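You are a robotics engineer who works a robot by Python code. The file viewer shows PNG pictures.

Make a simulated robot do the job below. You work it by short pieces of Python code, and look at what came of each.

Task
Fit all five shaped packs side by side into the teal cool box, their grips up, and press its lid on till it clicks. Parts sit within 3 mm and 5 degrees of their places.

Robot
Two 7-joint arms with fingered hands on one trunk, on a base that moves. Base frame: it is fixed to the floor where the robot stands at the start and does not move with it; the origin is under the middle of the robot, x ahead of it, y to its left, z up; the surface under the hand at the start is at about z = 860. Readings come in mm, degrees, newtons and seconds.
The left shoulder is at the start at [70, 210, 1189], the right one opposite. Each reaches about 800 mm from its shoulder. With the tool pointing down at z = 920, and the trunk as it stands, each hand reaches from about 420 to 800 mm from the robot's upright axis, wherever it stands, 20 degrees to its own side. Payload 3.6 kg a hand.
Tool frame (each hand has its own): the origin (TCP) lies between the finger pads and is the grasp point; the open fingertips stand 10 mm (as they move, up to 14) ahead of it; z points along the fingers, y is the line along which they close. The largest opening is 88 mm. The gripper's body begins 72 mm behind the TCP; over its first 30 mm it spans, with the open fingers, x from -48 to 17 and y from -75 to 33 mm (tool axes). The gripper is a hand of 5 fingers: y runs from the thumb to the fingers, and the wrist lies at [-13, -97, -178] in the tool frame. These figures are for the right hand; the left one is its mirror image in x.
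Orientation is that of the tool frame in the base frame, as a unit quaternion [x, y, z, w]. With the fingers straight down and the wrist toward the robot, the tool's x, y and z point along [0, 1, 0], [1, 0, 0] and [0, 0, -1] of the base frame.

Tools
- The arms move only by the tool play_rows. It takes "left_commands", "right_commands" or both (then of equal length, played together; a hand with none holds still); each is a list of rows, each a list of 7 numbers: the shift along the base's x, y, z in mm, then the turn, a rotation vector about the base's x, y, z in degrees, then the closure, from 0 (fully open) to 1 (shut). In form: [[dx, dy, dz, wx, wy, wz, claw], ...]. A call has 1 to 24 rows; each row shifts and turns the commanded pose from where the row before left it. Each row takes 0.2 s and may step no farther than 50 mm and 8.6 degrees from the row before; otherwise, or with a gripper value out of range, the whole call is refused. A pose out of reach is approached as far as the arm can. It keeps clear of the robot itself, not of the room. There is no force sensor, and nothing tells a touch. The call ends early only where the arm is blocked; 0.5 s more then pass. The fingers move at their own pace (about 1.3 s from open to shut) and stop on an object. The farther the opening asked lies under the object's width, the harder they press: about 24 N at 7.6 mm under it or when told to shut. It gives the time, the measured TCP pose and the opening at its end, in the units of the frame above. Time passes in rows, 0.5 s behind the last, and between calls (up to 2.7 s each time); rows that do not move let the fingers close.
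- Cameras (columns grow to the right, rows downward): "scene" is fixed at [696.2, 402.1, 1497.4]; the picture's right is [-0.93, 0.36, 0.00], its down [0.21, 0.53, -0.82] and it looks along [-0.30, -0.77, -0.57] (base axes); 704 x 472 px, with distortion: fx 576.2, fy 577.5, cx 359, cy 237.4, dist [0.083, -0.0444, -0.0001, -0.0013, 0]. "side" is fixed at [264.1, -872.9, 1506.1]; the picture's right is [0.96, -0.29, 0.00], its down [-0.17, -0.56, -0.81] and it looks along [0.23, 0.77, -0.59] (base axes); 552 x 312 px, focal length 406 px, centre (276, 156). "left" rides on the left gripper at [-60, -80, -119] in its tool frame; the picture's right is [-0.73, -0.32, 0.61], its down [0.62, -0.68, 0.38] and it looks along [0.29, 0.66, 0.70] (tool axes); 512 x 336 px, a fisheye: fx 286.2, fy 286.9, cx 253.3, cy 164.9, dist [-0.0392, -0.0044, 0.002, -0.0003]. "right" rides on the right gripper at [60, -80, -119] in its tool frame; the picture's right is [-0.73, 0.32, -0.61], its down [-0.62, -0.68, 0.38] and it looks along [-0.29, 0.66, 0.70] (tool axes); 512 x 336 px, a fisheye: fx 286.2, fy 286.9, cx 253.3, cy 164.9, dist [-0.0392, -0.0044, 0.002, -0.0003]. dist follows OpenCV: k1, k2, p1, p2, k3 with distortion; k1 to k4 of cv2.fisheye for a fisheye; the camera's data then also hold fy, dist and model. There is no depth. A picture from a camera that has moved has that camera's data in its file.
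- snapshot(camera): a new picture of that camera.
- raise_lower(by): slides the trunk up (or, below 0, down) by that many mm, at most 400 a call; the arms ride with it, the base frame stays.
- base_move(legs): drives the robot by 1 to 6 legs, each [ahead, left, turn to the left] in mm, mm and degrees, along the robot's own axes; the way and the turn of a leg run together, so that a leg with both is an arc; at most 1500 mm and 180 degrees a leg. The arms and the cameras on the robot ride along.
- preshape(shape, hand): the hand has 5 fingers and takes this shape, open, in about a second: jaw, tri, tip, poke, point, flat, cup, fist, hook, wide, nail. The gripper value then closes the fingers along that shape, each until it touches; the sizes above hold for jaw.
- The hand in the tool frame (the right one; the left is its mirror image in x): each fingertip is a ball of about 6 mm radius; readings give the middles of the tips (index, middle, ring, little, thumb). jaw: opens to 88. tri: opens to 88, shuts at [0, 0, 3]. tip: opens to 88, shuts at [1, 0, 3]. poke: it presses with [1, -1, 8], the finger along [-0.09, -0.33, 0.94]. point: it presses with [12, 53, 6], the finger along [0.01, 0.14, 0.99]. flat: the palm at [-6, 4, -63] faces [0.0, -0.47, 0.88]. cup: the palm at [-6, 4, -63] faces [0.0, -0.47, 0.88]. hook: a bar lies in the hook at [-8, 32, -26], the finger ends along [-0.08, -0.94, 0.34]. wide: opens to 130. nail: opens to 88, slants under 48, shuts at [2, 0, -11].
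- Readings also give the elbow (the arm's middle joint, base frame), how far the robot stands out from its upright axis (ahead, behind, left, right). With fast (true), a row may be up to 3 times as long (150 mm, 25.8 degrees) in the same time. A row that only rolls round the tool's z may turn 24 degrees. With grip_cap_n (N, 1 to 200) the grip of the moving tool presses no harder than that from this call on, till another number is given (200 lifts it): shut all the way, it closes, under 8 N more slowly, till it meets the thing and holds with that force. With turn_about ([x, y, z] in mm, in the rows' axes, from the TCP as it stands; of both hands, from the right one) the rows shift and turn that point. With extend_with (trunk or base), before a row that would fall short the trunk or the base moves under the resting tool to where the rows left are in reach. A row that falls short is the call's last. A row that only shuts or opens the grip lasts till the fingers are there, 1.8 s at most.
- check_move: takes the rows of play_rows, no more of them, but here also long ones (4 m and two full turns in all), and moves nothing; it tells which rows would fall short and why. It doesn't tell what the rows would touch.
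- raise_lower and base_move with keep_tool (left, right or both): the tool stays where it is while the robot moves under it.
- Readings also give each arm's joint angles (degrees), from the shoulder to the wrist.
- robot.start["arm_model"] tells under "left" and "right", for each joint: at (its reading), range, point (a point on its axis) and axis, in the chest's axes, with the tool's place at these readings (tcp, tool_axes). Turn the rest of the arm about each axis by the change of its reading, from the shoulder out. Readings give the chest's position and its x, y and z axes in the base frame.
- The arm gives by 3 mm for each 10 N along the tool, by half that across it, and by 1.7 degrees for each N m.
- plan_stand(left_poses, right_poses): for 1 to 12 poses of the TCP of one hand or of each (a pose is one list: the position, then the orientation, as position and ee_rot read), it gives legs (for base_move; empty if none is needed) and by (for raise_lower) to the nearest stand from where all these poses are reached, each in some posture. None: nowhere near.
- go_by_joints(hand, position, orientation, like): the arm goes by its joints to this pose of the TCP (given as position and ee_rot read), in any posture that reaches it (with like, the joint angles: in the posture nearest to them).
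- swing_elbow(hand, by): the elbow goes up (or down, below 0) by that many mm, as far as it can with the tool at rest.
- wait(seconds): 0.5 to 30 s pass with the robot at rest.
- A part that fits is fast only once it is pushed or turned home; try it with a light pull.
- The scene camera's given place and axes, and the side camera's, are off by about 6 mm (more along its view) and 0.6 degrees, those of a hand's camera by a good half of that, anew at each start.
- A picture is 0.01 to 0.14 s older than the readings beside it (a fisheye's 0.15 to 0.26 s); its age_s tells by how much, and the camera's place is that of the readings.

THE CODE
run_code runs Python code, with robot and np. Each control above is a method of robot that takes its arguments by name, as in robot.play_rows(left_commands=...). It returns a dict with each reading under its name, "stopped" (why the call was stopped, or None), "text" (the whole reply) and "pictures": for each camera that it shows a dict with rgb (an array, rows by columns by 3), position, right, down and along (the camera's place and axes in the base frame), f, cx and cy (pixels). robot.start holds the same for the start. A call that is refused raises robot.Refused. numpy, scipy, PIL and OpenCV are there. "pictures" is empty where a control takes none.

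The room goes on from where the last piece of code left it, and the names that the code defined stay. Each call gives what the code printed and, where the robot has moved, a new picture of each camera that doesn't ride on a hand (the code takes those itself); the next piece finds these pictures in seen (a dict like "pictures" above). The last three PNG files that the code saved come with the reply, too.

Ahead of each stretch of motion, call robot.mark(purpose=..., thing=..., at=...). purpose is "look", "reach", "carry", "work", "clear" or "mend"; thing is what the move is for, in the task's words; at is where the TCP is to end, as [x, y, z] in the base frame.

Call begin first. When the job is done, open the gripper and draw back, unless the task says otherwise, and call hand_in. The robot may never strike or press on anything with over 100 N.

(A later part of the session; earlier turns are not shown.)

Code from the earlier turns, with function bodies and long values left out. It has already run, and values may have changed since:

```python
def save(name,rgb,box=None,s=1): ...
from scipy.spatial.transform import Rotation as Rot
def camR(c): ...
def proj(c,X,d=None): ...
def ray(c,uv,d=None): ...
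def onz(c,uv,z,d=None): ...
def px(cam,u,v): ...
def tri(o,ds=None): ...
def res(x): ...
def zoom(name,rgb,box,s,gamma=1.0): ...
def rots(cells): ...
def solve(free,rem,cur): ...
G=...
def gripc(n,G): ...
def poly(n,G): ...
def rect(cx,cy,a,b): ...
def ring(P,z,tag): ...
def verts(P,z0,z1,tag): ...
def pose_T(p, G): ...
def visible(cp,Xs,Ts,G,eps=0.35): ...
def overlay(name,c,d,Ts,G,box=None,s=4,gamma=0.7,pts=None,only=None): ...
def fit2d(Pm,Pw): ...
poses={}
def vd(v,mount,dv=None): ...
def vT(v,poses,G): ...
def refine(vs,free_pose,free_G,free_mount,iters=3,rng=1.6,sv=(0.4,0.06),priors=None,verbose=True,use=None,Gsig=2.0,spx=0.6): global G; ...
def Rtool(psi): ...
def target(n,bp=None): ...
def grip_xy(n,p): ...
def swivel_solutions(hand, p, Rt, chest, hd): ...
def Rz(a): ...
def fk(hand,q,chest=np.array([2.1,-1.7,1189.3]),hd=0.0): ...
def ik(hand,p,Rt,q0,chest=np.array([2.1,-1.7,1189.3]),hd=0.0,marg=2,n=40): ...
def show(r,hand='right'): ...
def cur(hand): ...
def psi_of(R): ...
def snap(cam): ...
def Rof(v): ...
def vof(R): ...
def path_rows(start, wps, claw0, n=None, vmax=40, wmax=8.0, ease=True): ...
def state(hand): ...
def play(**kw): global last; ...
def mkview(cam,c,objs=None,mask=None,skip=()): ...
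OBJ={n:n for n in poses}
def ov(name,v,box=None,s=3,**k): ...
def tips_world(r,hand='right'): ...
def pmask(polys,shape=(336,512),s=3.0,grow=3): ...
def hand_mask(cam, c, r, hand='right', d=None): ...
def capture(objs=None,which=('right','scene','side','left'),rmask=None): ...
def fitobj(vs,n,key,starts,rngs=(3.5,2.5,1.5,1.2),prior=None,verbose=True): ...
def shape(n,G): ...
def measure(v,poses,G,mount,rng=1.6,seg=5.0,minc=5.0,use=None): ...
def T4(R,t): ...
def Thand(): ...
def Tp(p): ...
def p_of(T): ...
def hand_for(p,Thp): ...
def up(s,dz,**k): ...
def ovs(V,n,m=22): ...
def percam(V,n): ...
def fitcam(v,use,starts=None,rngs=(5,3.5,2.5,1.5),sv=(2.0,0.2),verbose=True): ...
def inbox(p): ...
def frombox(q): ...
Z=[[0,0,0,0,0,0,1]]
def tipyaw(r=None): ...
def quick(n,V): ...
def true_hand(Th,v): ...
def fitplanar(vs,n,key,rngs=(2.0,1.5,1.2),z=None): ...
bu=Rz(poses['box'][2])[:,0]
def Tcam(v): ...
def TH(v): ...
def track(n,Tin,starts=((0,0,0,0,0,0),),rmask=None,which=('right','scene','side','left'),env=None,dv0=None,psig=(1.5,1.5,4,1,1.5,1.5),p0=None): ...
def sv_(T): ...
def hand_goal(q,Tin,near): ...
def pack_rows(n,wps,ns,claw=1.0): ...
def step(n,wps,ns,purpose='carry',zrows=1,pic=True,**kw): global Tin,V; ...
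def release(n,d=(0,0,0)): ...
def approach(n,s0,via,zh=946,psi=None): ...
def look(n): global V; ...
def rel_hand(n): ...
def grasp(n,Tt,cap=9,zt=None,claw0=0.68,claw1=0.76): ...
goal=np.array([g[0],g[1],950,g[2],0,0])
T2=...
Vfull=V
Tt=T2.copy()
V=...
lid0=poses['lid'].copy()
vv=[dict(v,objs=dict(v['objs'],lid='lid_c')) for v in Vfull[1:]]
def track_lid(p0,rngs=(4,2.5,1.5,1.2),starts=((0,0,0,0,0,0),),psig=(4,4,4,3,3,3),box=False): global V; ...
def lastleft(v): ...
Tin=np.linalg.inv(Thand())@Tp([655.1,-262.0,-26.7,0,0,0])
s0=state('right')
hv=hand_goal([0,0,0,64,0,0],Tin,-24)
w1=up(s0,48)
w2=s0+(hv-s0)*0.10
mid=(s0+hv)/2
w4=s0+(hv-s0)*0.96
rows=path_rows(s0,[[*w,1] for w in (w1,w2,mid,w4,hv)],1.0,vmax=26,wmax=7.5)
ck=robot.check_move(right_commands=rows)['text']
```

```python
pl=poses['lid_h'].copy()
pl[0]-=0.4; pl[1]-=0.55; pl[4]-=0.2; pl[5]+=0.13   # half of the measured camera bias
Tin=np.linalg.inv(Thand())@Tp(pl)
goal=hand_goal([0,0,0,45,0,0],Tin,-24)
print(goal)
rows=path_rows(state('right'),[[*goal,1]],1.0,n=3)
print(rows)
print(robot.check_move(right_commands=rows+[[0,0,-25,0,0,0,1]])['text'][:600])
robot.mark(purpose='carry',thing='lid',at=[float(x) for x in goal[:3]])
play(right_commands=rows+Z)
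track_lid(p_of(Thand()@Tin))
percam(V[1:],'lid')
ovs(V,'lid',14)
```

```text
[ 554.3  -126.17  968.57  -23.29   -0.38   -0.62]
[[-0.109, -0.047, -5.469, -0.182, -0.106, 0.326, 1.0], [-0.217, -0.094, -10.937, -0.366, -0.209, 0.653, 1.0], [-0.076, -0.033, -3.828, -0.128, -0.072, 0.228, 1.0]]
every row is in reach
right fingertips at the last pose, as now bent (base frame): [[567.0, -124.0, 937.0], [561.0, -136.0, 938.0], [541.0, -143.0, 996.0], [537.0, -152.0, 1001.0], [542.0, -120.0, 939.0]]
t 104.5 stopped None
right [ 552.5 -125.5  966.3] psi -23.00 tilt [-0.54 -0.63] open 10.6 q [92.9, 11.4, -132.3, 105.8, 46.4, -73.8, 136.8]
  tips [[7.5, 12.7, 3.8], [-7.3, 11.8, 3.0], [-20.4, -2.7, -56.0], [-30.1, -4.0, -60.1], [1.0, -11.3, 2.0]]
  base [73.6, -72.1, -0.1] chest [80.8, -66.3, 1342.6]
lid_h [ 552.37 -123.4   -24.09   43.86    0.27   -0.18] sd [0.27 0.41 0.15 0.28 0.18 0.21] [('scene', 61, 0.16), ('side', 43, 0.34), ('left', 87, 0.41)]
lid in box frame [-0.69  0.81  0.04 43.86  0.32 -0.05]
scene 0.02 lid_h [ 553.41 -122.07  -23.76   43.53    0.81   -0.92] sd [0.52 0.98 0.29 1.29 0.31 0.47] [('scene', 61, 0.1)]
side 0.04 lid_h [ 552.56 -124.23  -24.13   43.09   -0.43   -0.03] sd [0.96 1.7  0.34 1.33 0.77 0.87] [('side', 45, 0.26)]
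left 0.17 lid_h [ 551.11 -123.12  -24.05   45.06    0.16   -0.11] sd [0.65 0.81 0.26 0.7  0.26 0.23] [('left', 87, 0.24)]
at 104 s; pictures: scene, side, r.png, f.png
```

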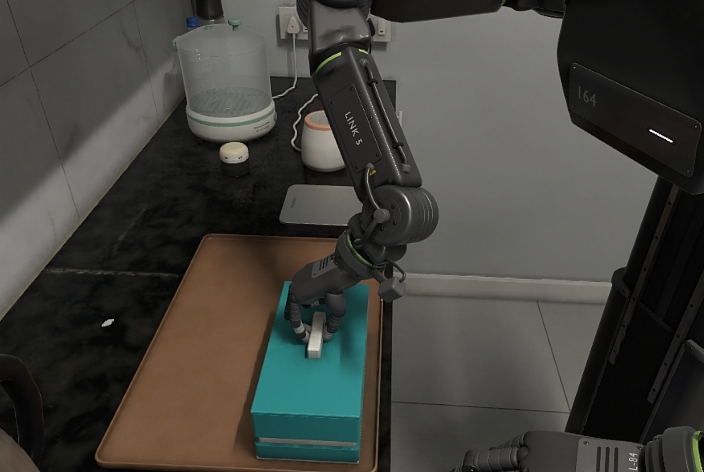

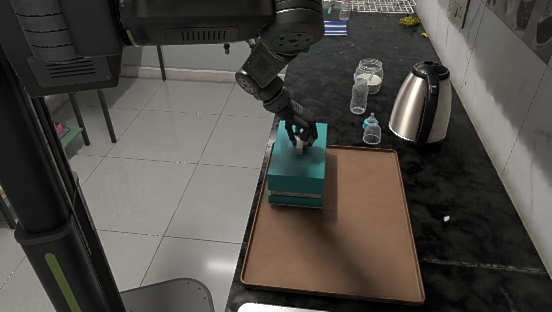

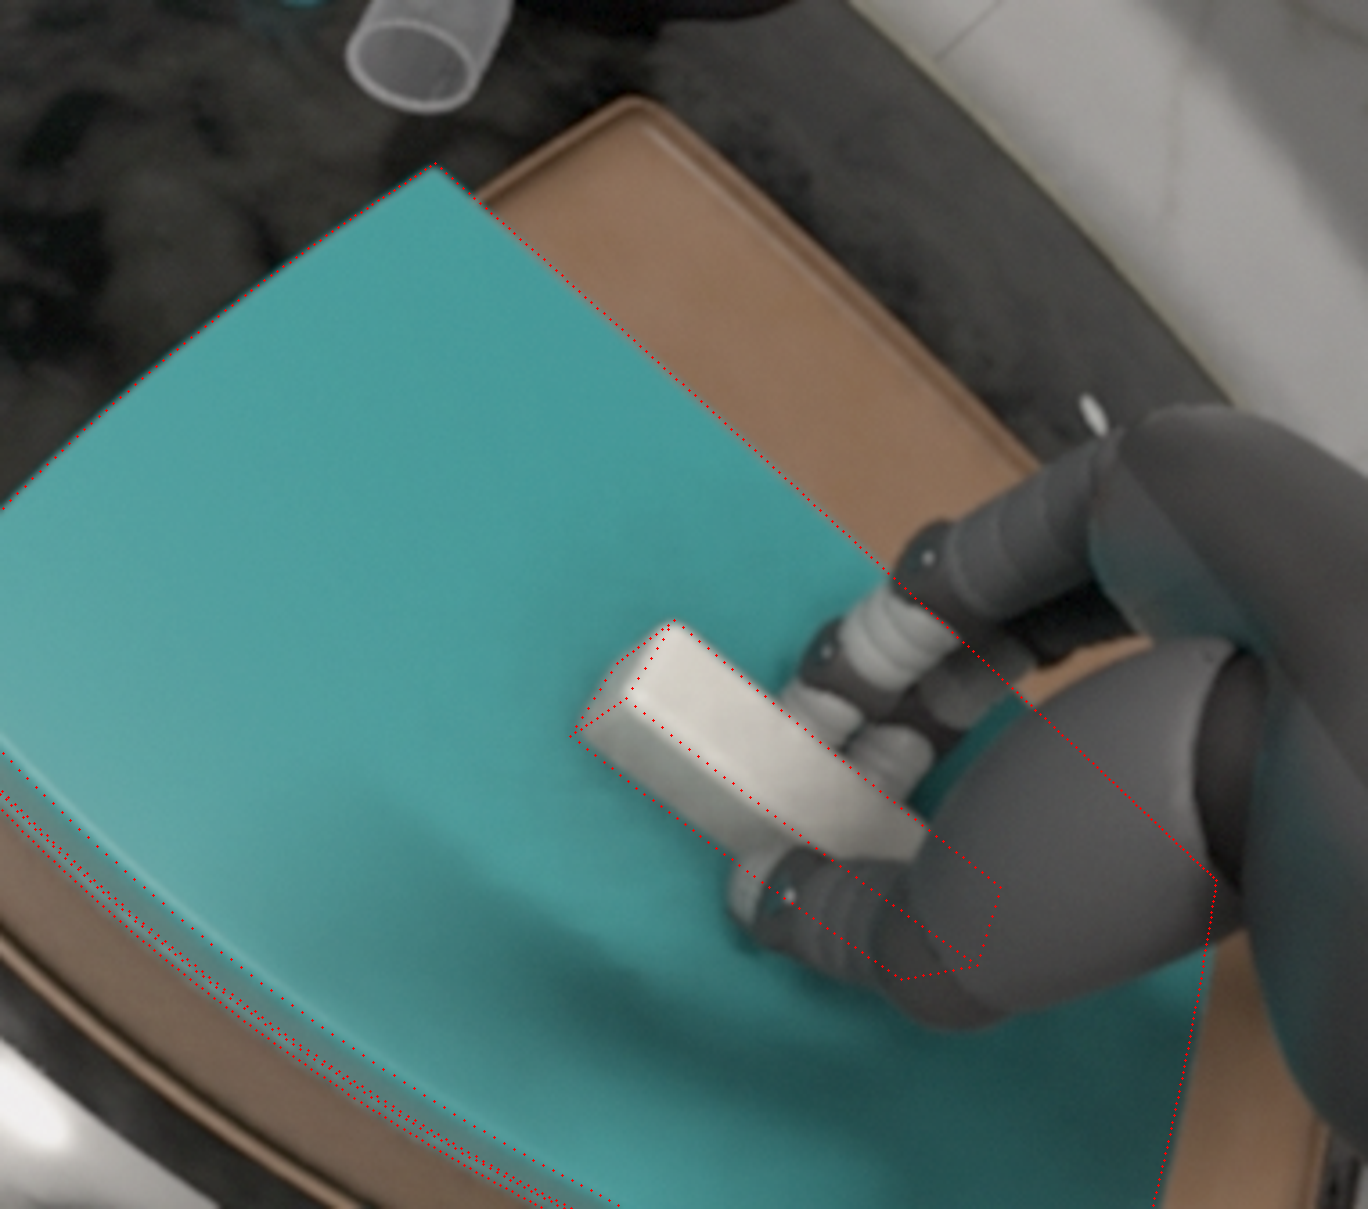

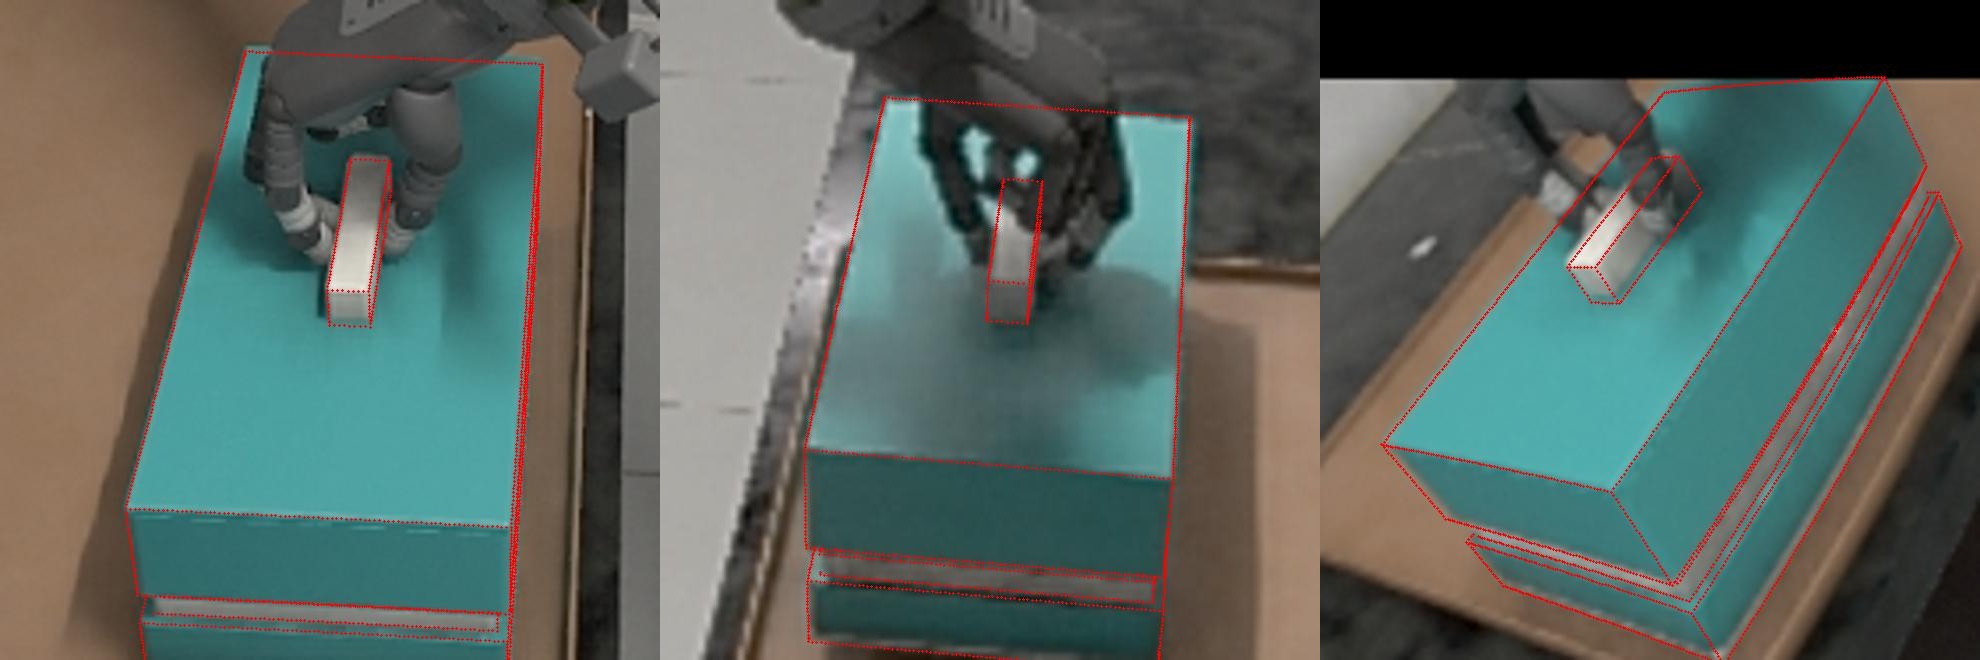

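```python
zoom('a.png',V[1]['rgb'],(240,395,380,470),10,0.7)
zoom('b.png',V[2]['rgb'],(258,165,338,215),16,0.7)
zoom('c.png',V[3]['rgb'],(0,0,512,336),3,0.8)
```

```text
Traceback (most recent call last):
  File "code69", line 1, in <module>
    zoom('a.png',V[1]['rgb'],(240,395,380,470),10,0.7)
                 ~~~~^^^^^^^
KeyError: 'rgb'
at 104 s; pictures: none, as the robot has not moved
```

```python
print(V[1].keys())
def rgbof(c): 
    r=robot.snapshot(camera=c); return r['pictures'][c]['rgb']
def avg(c,n=4): return np.mean([rgbof(c).astype(float) for _ in range(n)],0).astype(np.uint8)
A1,A2,A3=avg('scene'),avg('side'),avg('left')
zoom('a.png',A1,(240,395,380,470),10,0.7)
zoom('b.png',A2,(258,165,338,215),16,0.7)
zoom('c.png',A3,(0,0,512,336),3,0.8)
```

```text
dict_keys(['cam', 'c', 'objs', 'mask', 'dv', 'skip', '_lin', '_g'])
at 104 s; pictures: a.png, b.png, c.png
```

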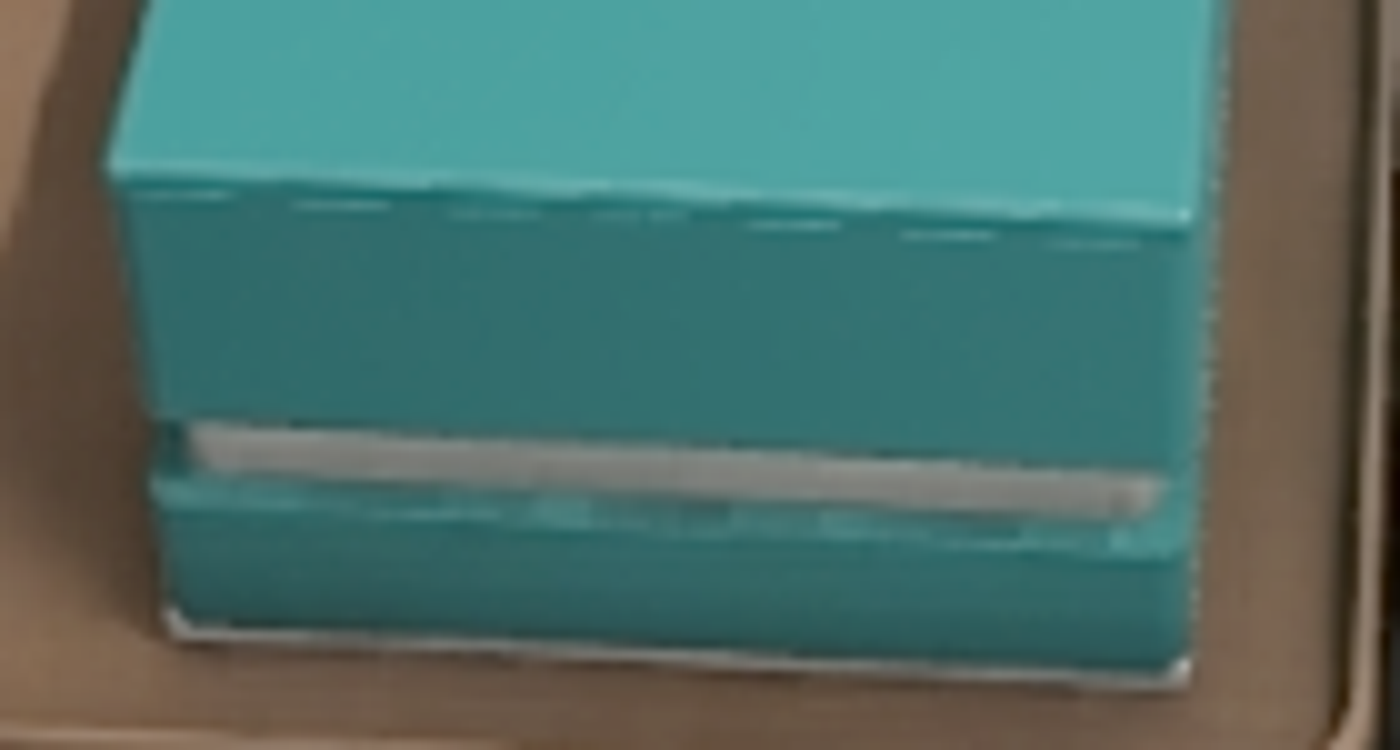

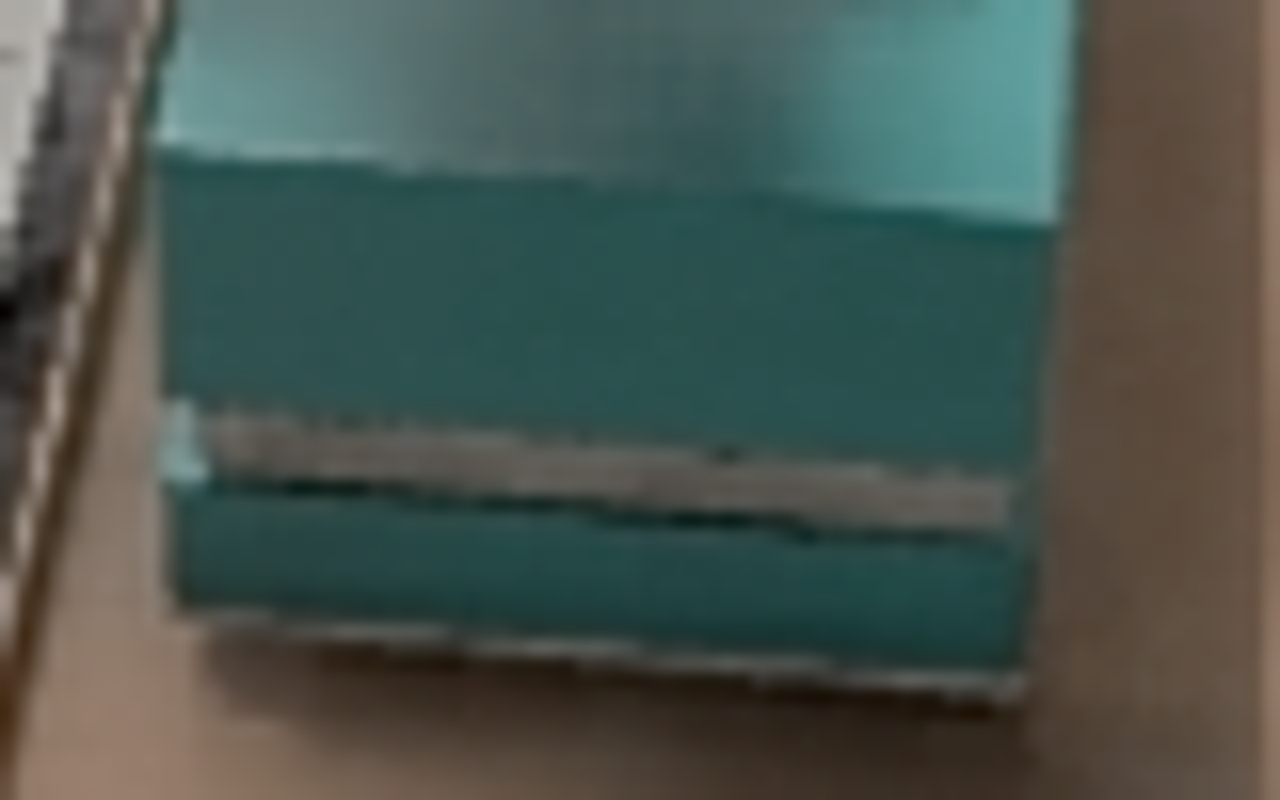

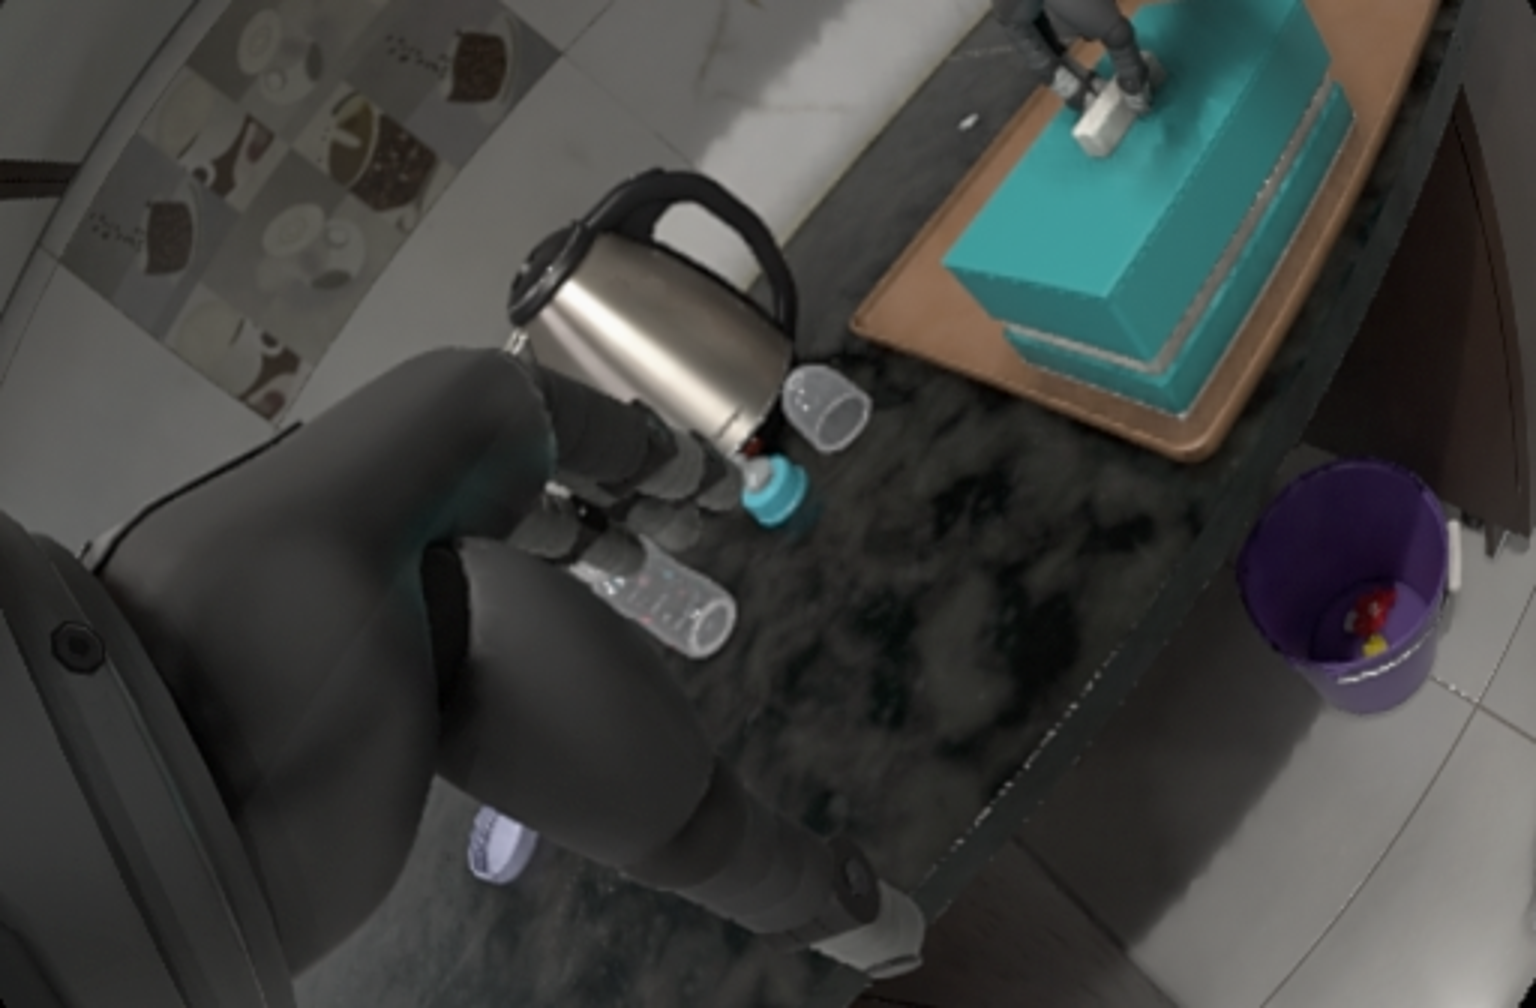

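```python
Tin=np.linalg.inv(Thand())@Tp(poses['lid_h'])
d=np.array(bu)[:2]*0.5
rows=[[d[0],d[1],-3,0,0,0,1],[0,0,-3,0,0,0,1],[0,0,-3,0,0,0,1],[0,0,-2,0,0,0,1]]
s=state('right')
robot.mark(purpose='carry',thing='lid',at=[float(s[0]+d[0]),float(s[1]+d[1]),float(s[2]-11)])
play(right_commands=rows+Z)
print('expected',inbox(p_of(Thand()@Tin)))
track_lid(p_of(Thand()@Tin))
percam(V[1:],'lid')
ovs(V,'lid',14)
```

```text
t 105.7 stopped None
right [ 553.1 -125.6  955.9] psi -23.00 tilt [-0.54 -0.63] open 9.4 q [91.3, 11.0, -132.6, 104.4, 45.2, -73.4, 137.1]
  tips [[8.0, 12.3, 3.6], [-6.8, 11.0, 2.6], [-20.4, -2.7, -56.0], [-30.1, -4.0, -60.1], [1.4, -11.6, 2.7]]
  base [73.6, -72.1, -0.1] chest [80.8, -66.4, 1342.6]
expected [-0.1   0.97  0.04 33.46  0.32 -0.05]
lid_h [ 552.85 -123.07  -23.95   33.82    0.23   -0.33] sd [0.26 0.43 0.14 0.24 0.19 0.2 ] [('scene', 60, 0.11), ('side', 43, 0.22), ('left', 91, 0.24)]
lid in box frame [-0.38  1.3   0.18 33.82  0.35 -0.2 ]
scene 0.02 lid_h [ 555.55 -118.49  -23.33   32.64    2.2    -2.15] sd [0.58 1.09 0.28 1.34 0.4  0.5 ] [('scene', 61, 0.14)]
side 0.03 lid_h [ 553.19 -123.74  -24.02   33.08   -0.07   -0.64] sd [0.97 1.69 0.33 1.35 0.78 0.86] [('side', 44, 0.24)]
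left 0.2 lid_h [ 551.5  -124.33  -24.05   34.54    0.13   -0.28] sd [0.59 0.84 0.25 0.63 0.23 0.22] [('left', 89, 0.14)]
at 106 s; pictures: scene, side, r.png, f.png
```

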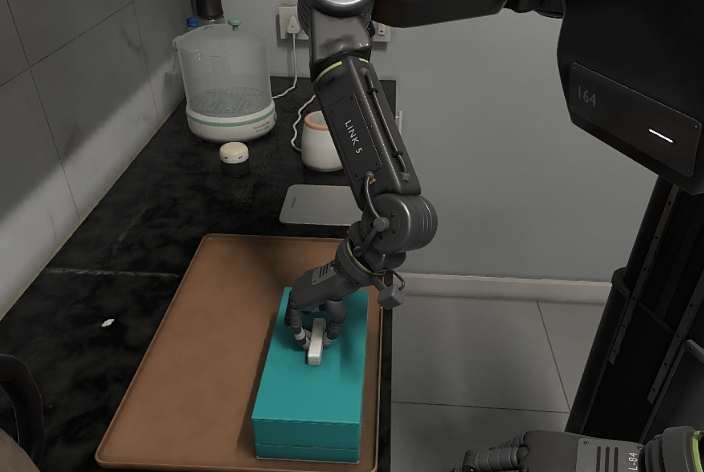

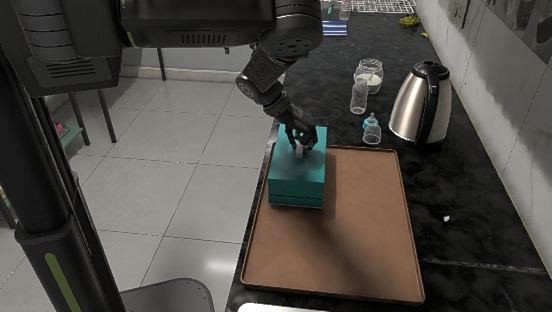

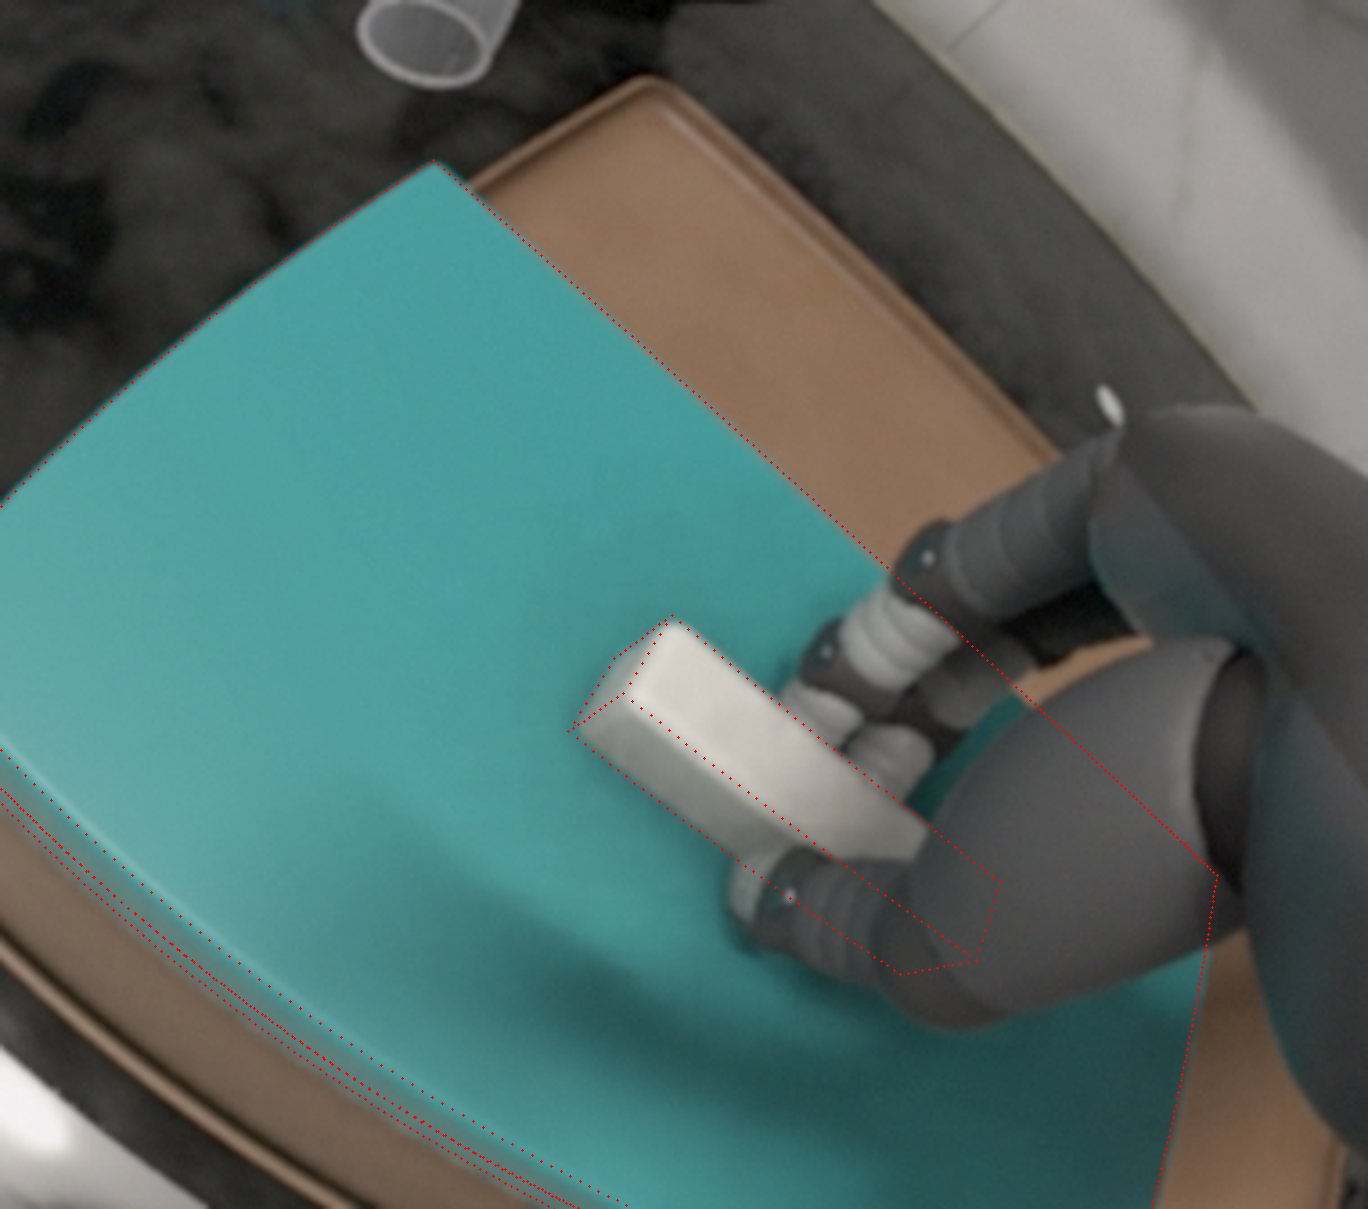

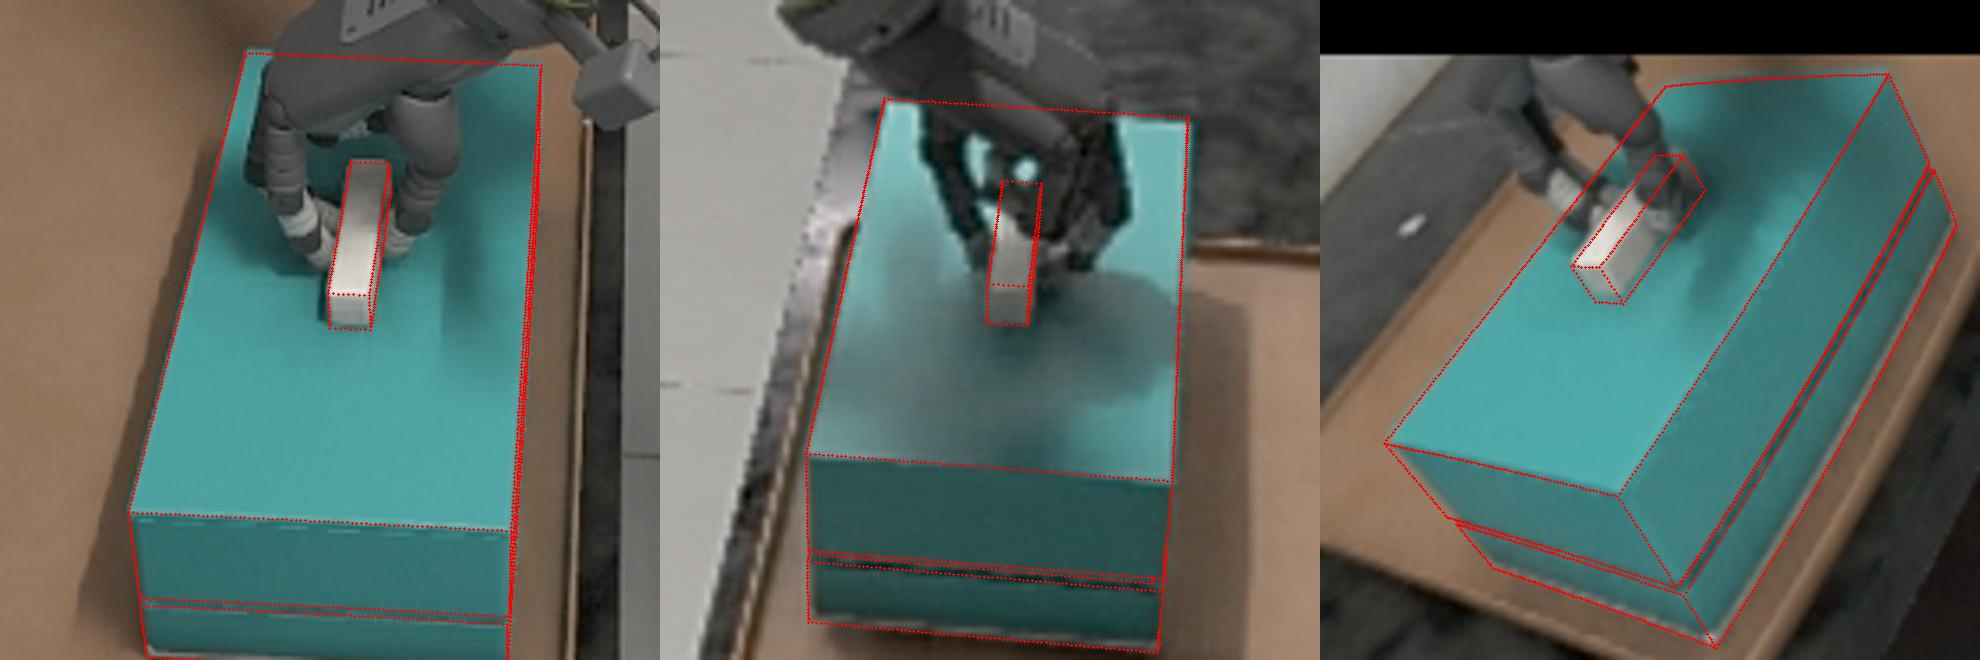

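```python
Tin=np.linalg.inv(Thand())@Tp(poses['lid_h'])
Vpre=V; s0=state('right').copy()
rows=[[0,0,-2.5,0,0,0,1]]*4
robot.mark(purpose='work',thing='lid',at=[float(s0[0]),float(s0[1]),float(s0[2]-10)])
play(right_commands=rows+Z)
print('expected',inbox(p_of(Thand()@Tin)))
p0=poses['lid_h'].copy(); p0[3]=30.5
track_lid(p0)
percam(V[1:],'lid')
ovs(V,'lid',14)
```

```text
t 106.8 stopped None
right [ 553.7 -125.6  951.7] psi -23.00 tilt [-0.48 -0.73] open 9.5 q [90.4, 10.9, -132.7, 103.4, 44.6, -73.1, 137.0]
  tips [[8.2, 11.4, 4.3], [-6.8, 11.0, 2.6], [-20.4, -2.7, -56.0], [-30.1, -4.0, -60.1], [1.4, -11.6, 2.7]]
  base [73.6, -72.1, -0.1] chest [78.0, -66.8, 1342.1]
expected [ 0.22  1.64  0.18 29.62  0.45 -0.26]
lid_h [ 552.53 -123.9   -24.01   30.97   -0.19   -0.37] sd [0.22 0.38 0.13 0.24 0.16 0.18] [('scene', 57, 0.12), ('side', 38, 0.2), ('left', 75, 0.2)]
lid in box frame [-0.34  0.42  0.11 30.97 -0.02 -0.42]
scene 0.01 lid_h [ 553.58 -121.72  -23.79   30.55    0.79   -1.03] sd [0.58 1.09 0.29 1.28 0.38 0.51] [('scene', 60, 0.09)]
side 0.03 lid_h [ 552.78 -123.61  -24.07   30.64   -0.11   -0.52] sd [0.98 1.73 0.32 1.34 0.78 0.89] [('side', 38, 0.15)]
left 0.2 lid_h [ 552.59 -124.43  -24.13   30.97   -0.36   -0.38] sd [0.67 1.01 0.29 0.66 0.24 0.21] [('left', 76, 0.2)]
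at 107 s; pictures: scene, side, r.png, f.png
```

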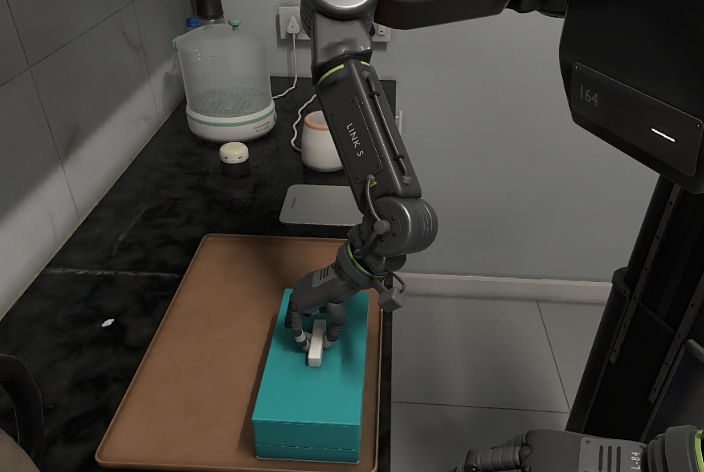

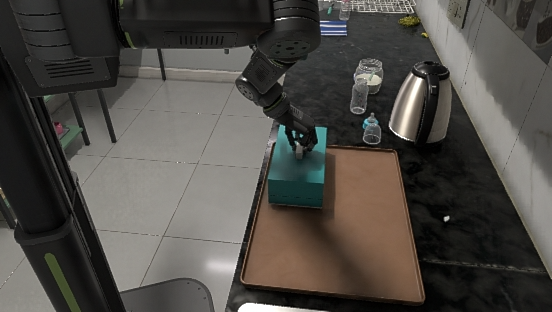

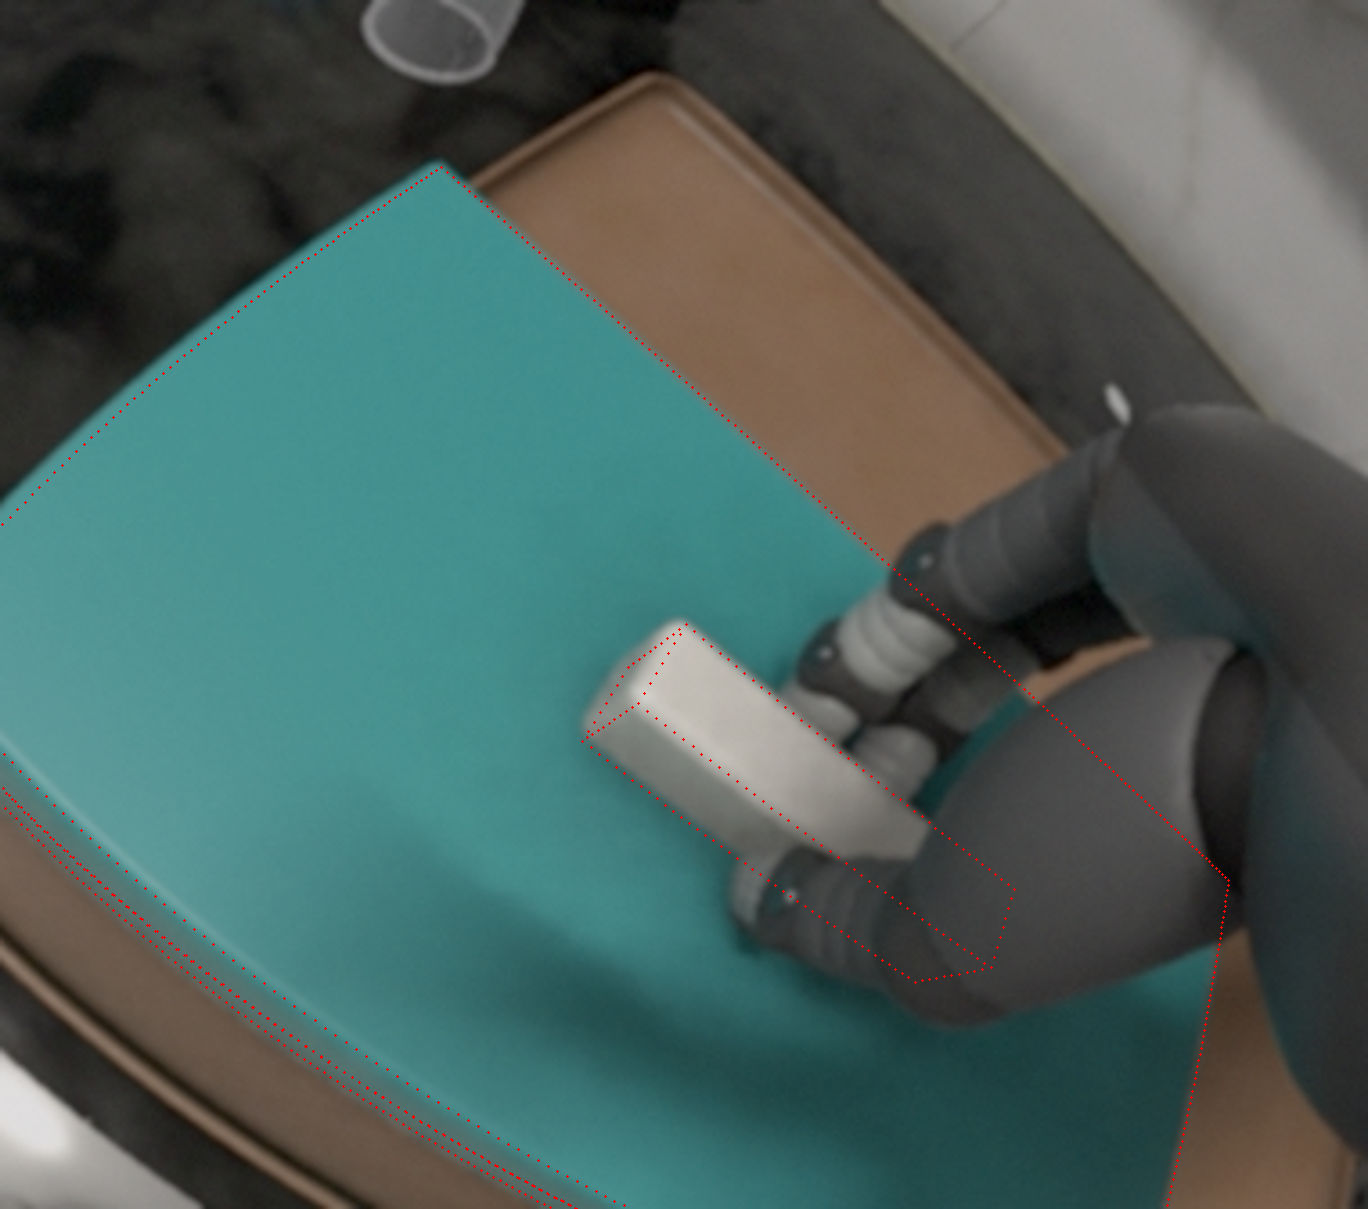

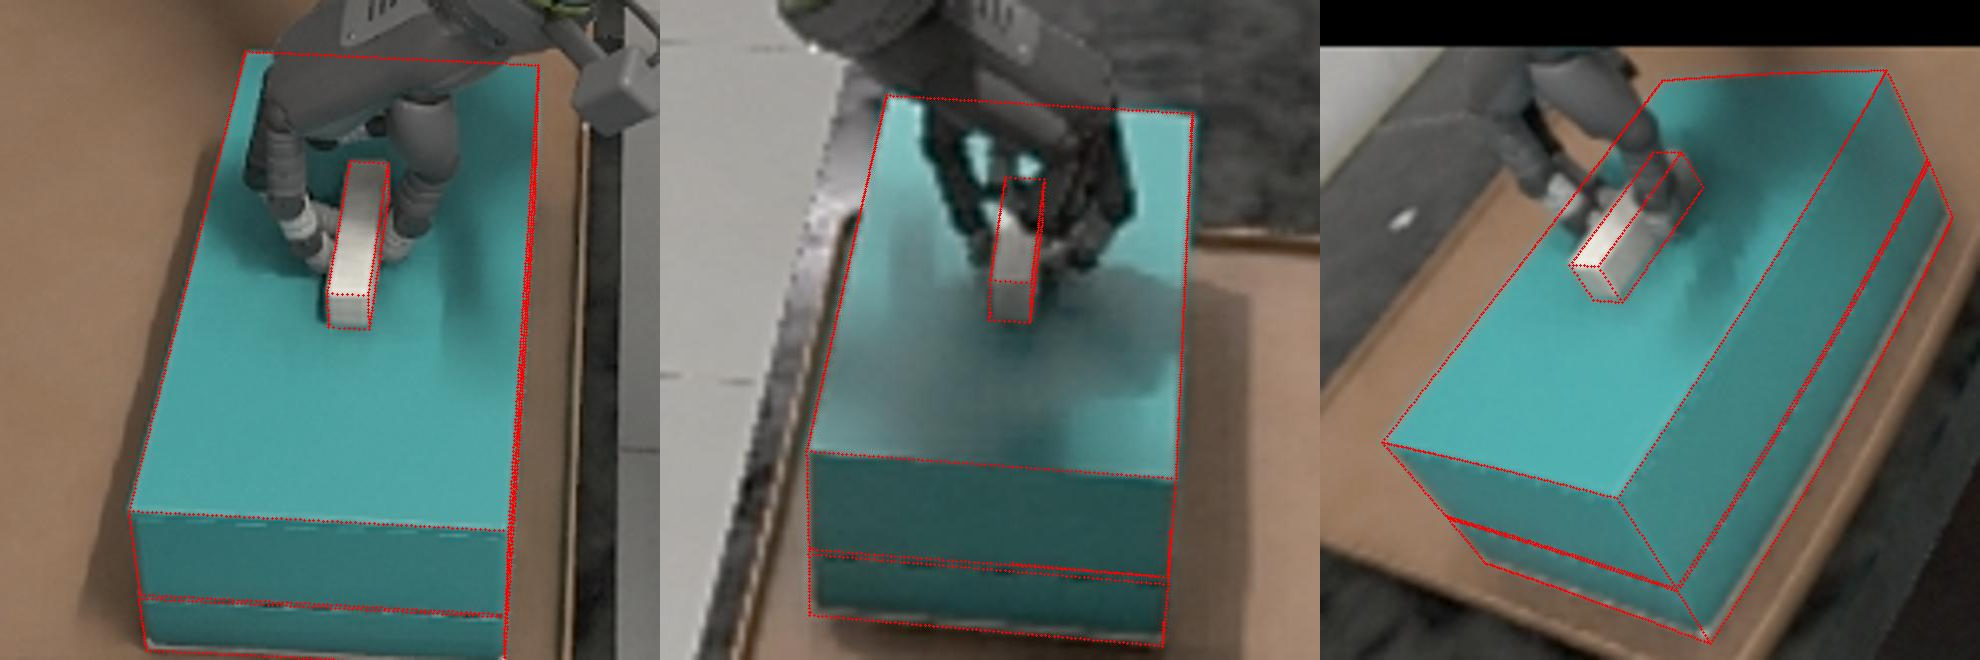

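```python
B1,B2,B3=avg('scene'),avg('side'),avg('left')
zoom('a.png',B1,(240,395,380,470),10,0.7)
zoom('b.png',B2,(258,165,338,215),16,0.7)
zoom('c.png',B3,(300,0,470,150),8,0.8)
print(poses['lid'])
```

```text
[ 654.9  -262.46  -26.69]
at 107 s; pictures: a.png, b.png, c.png
```

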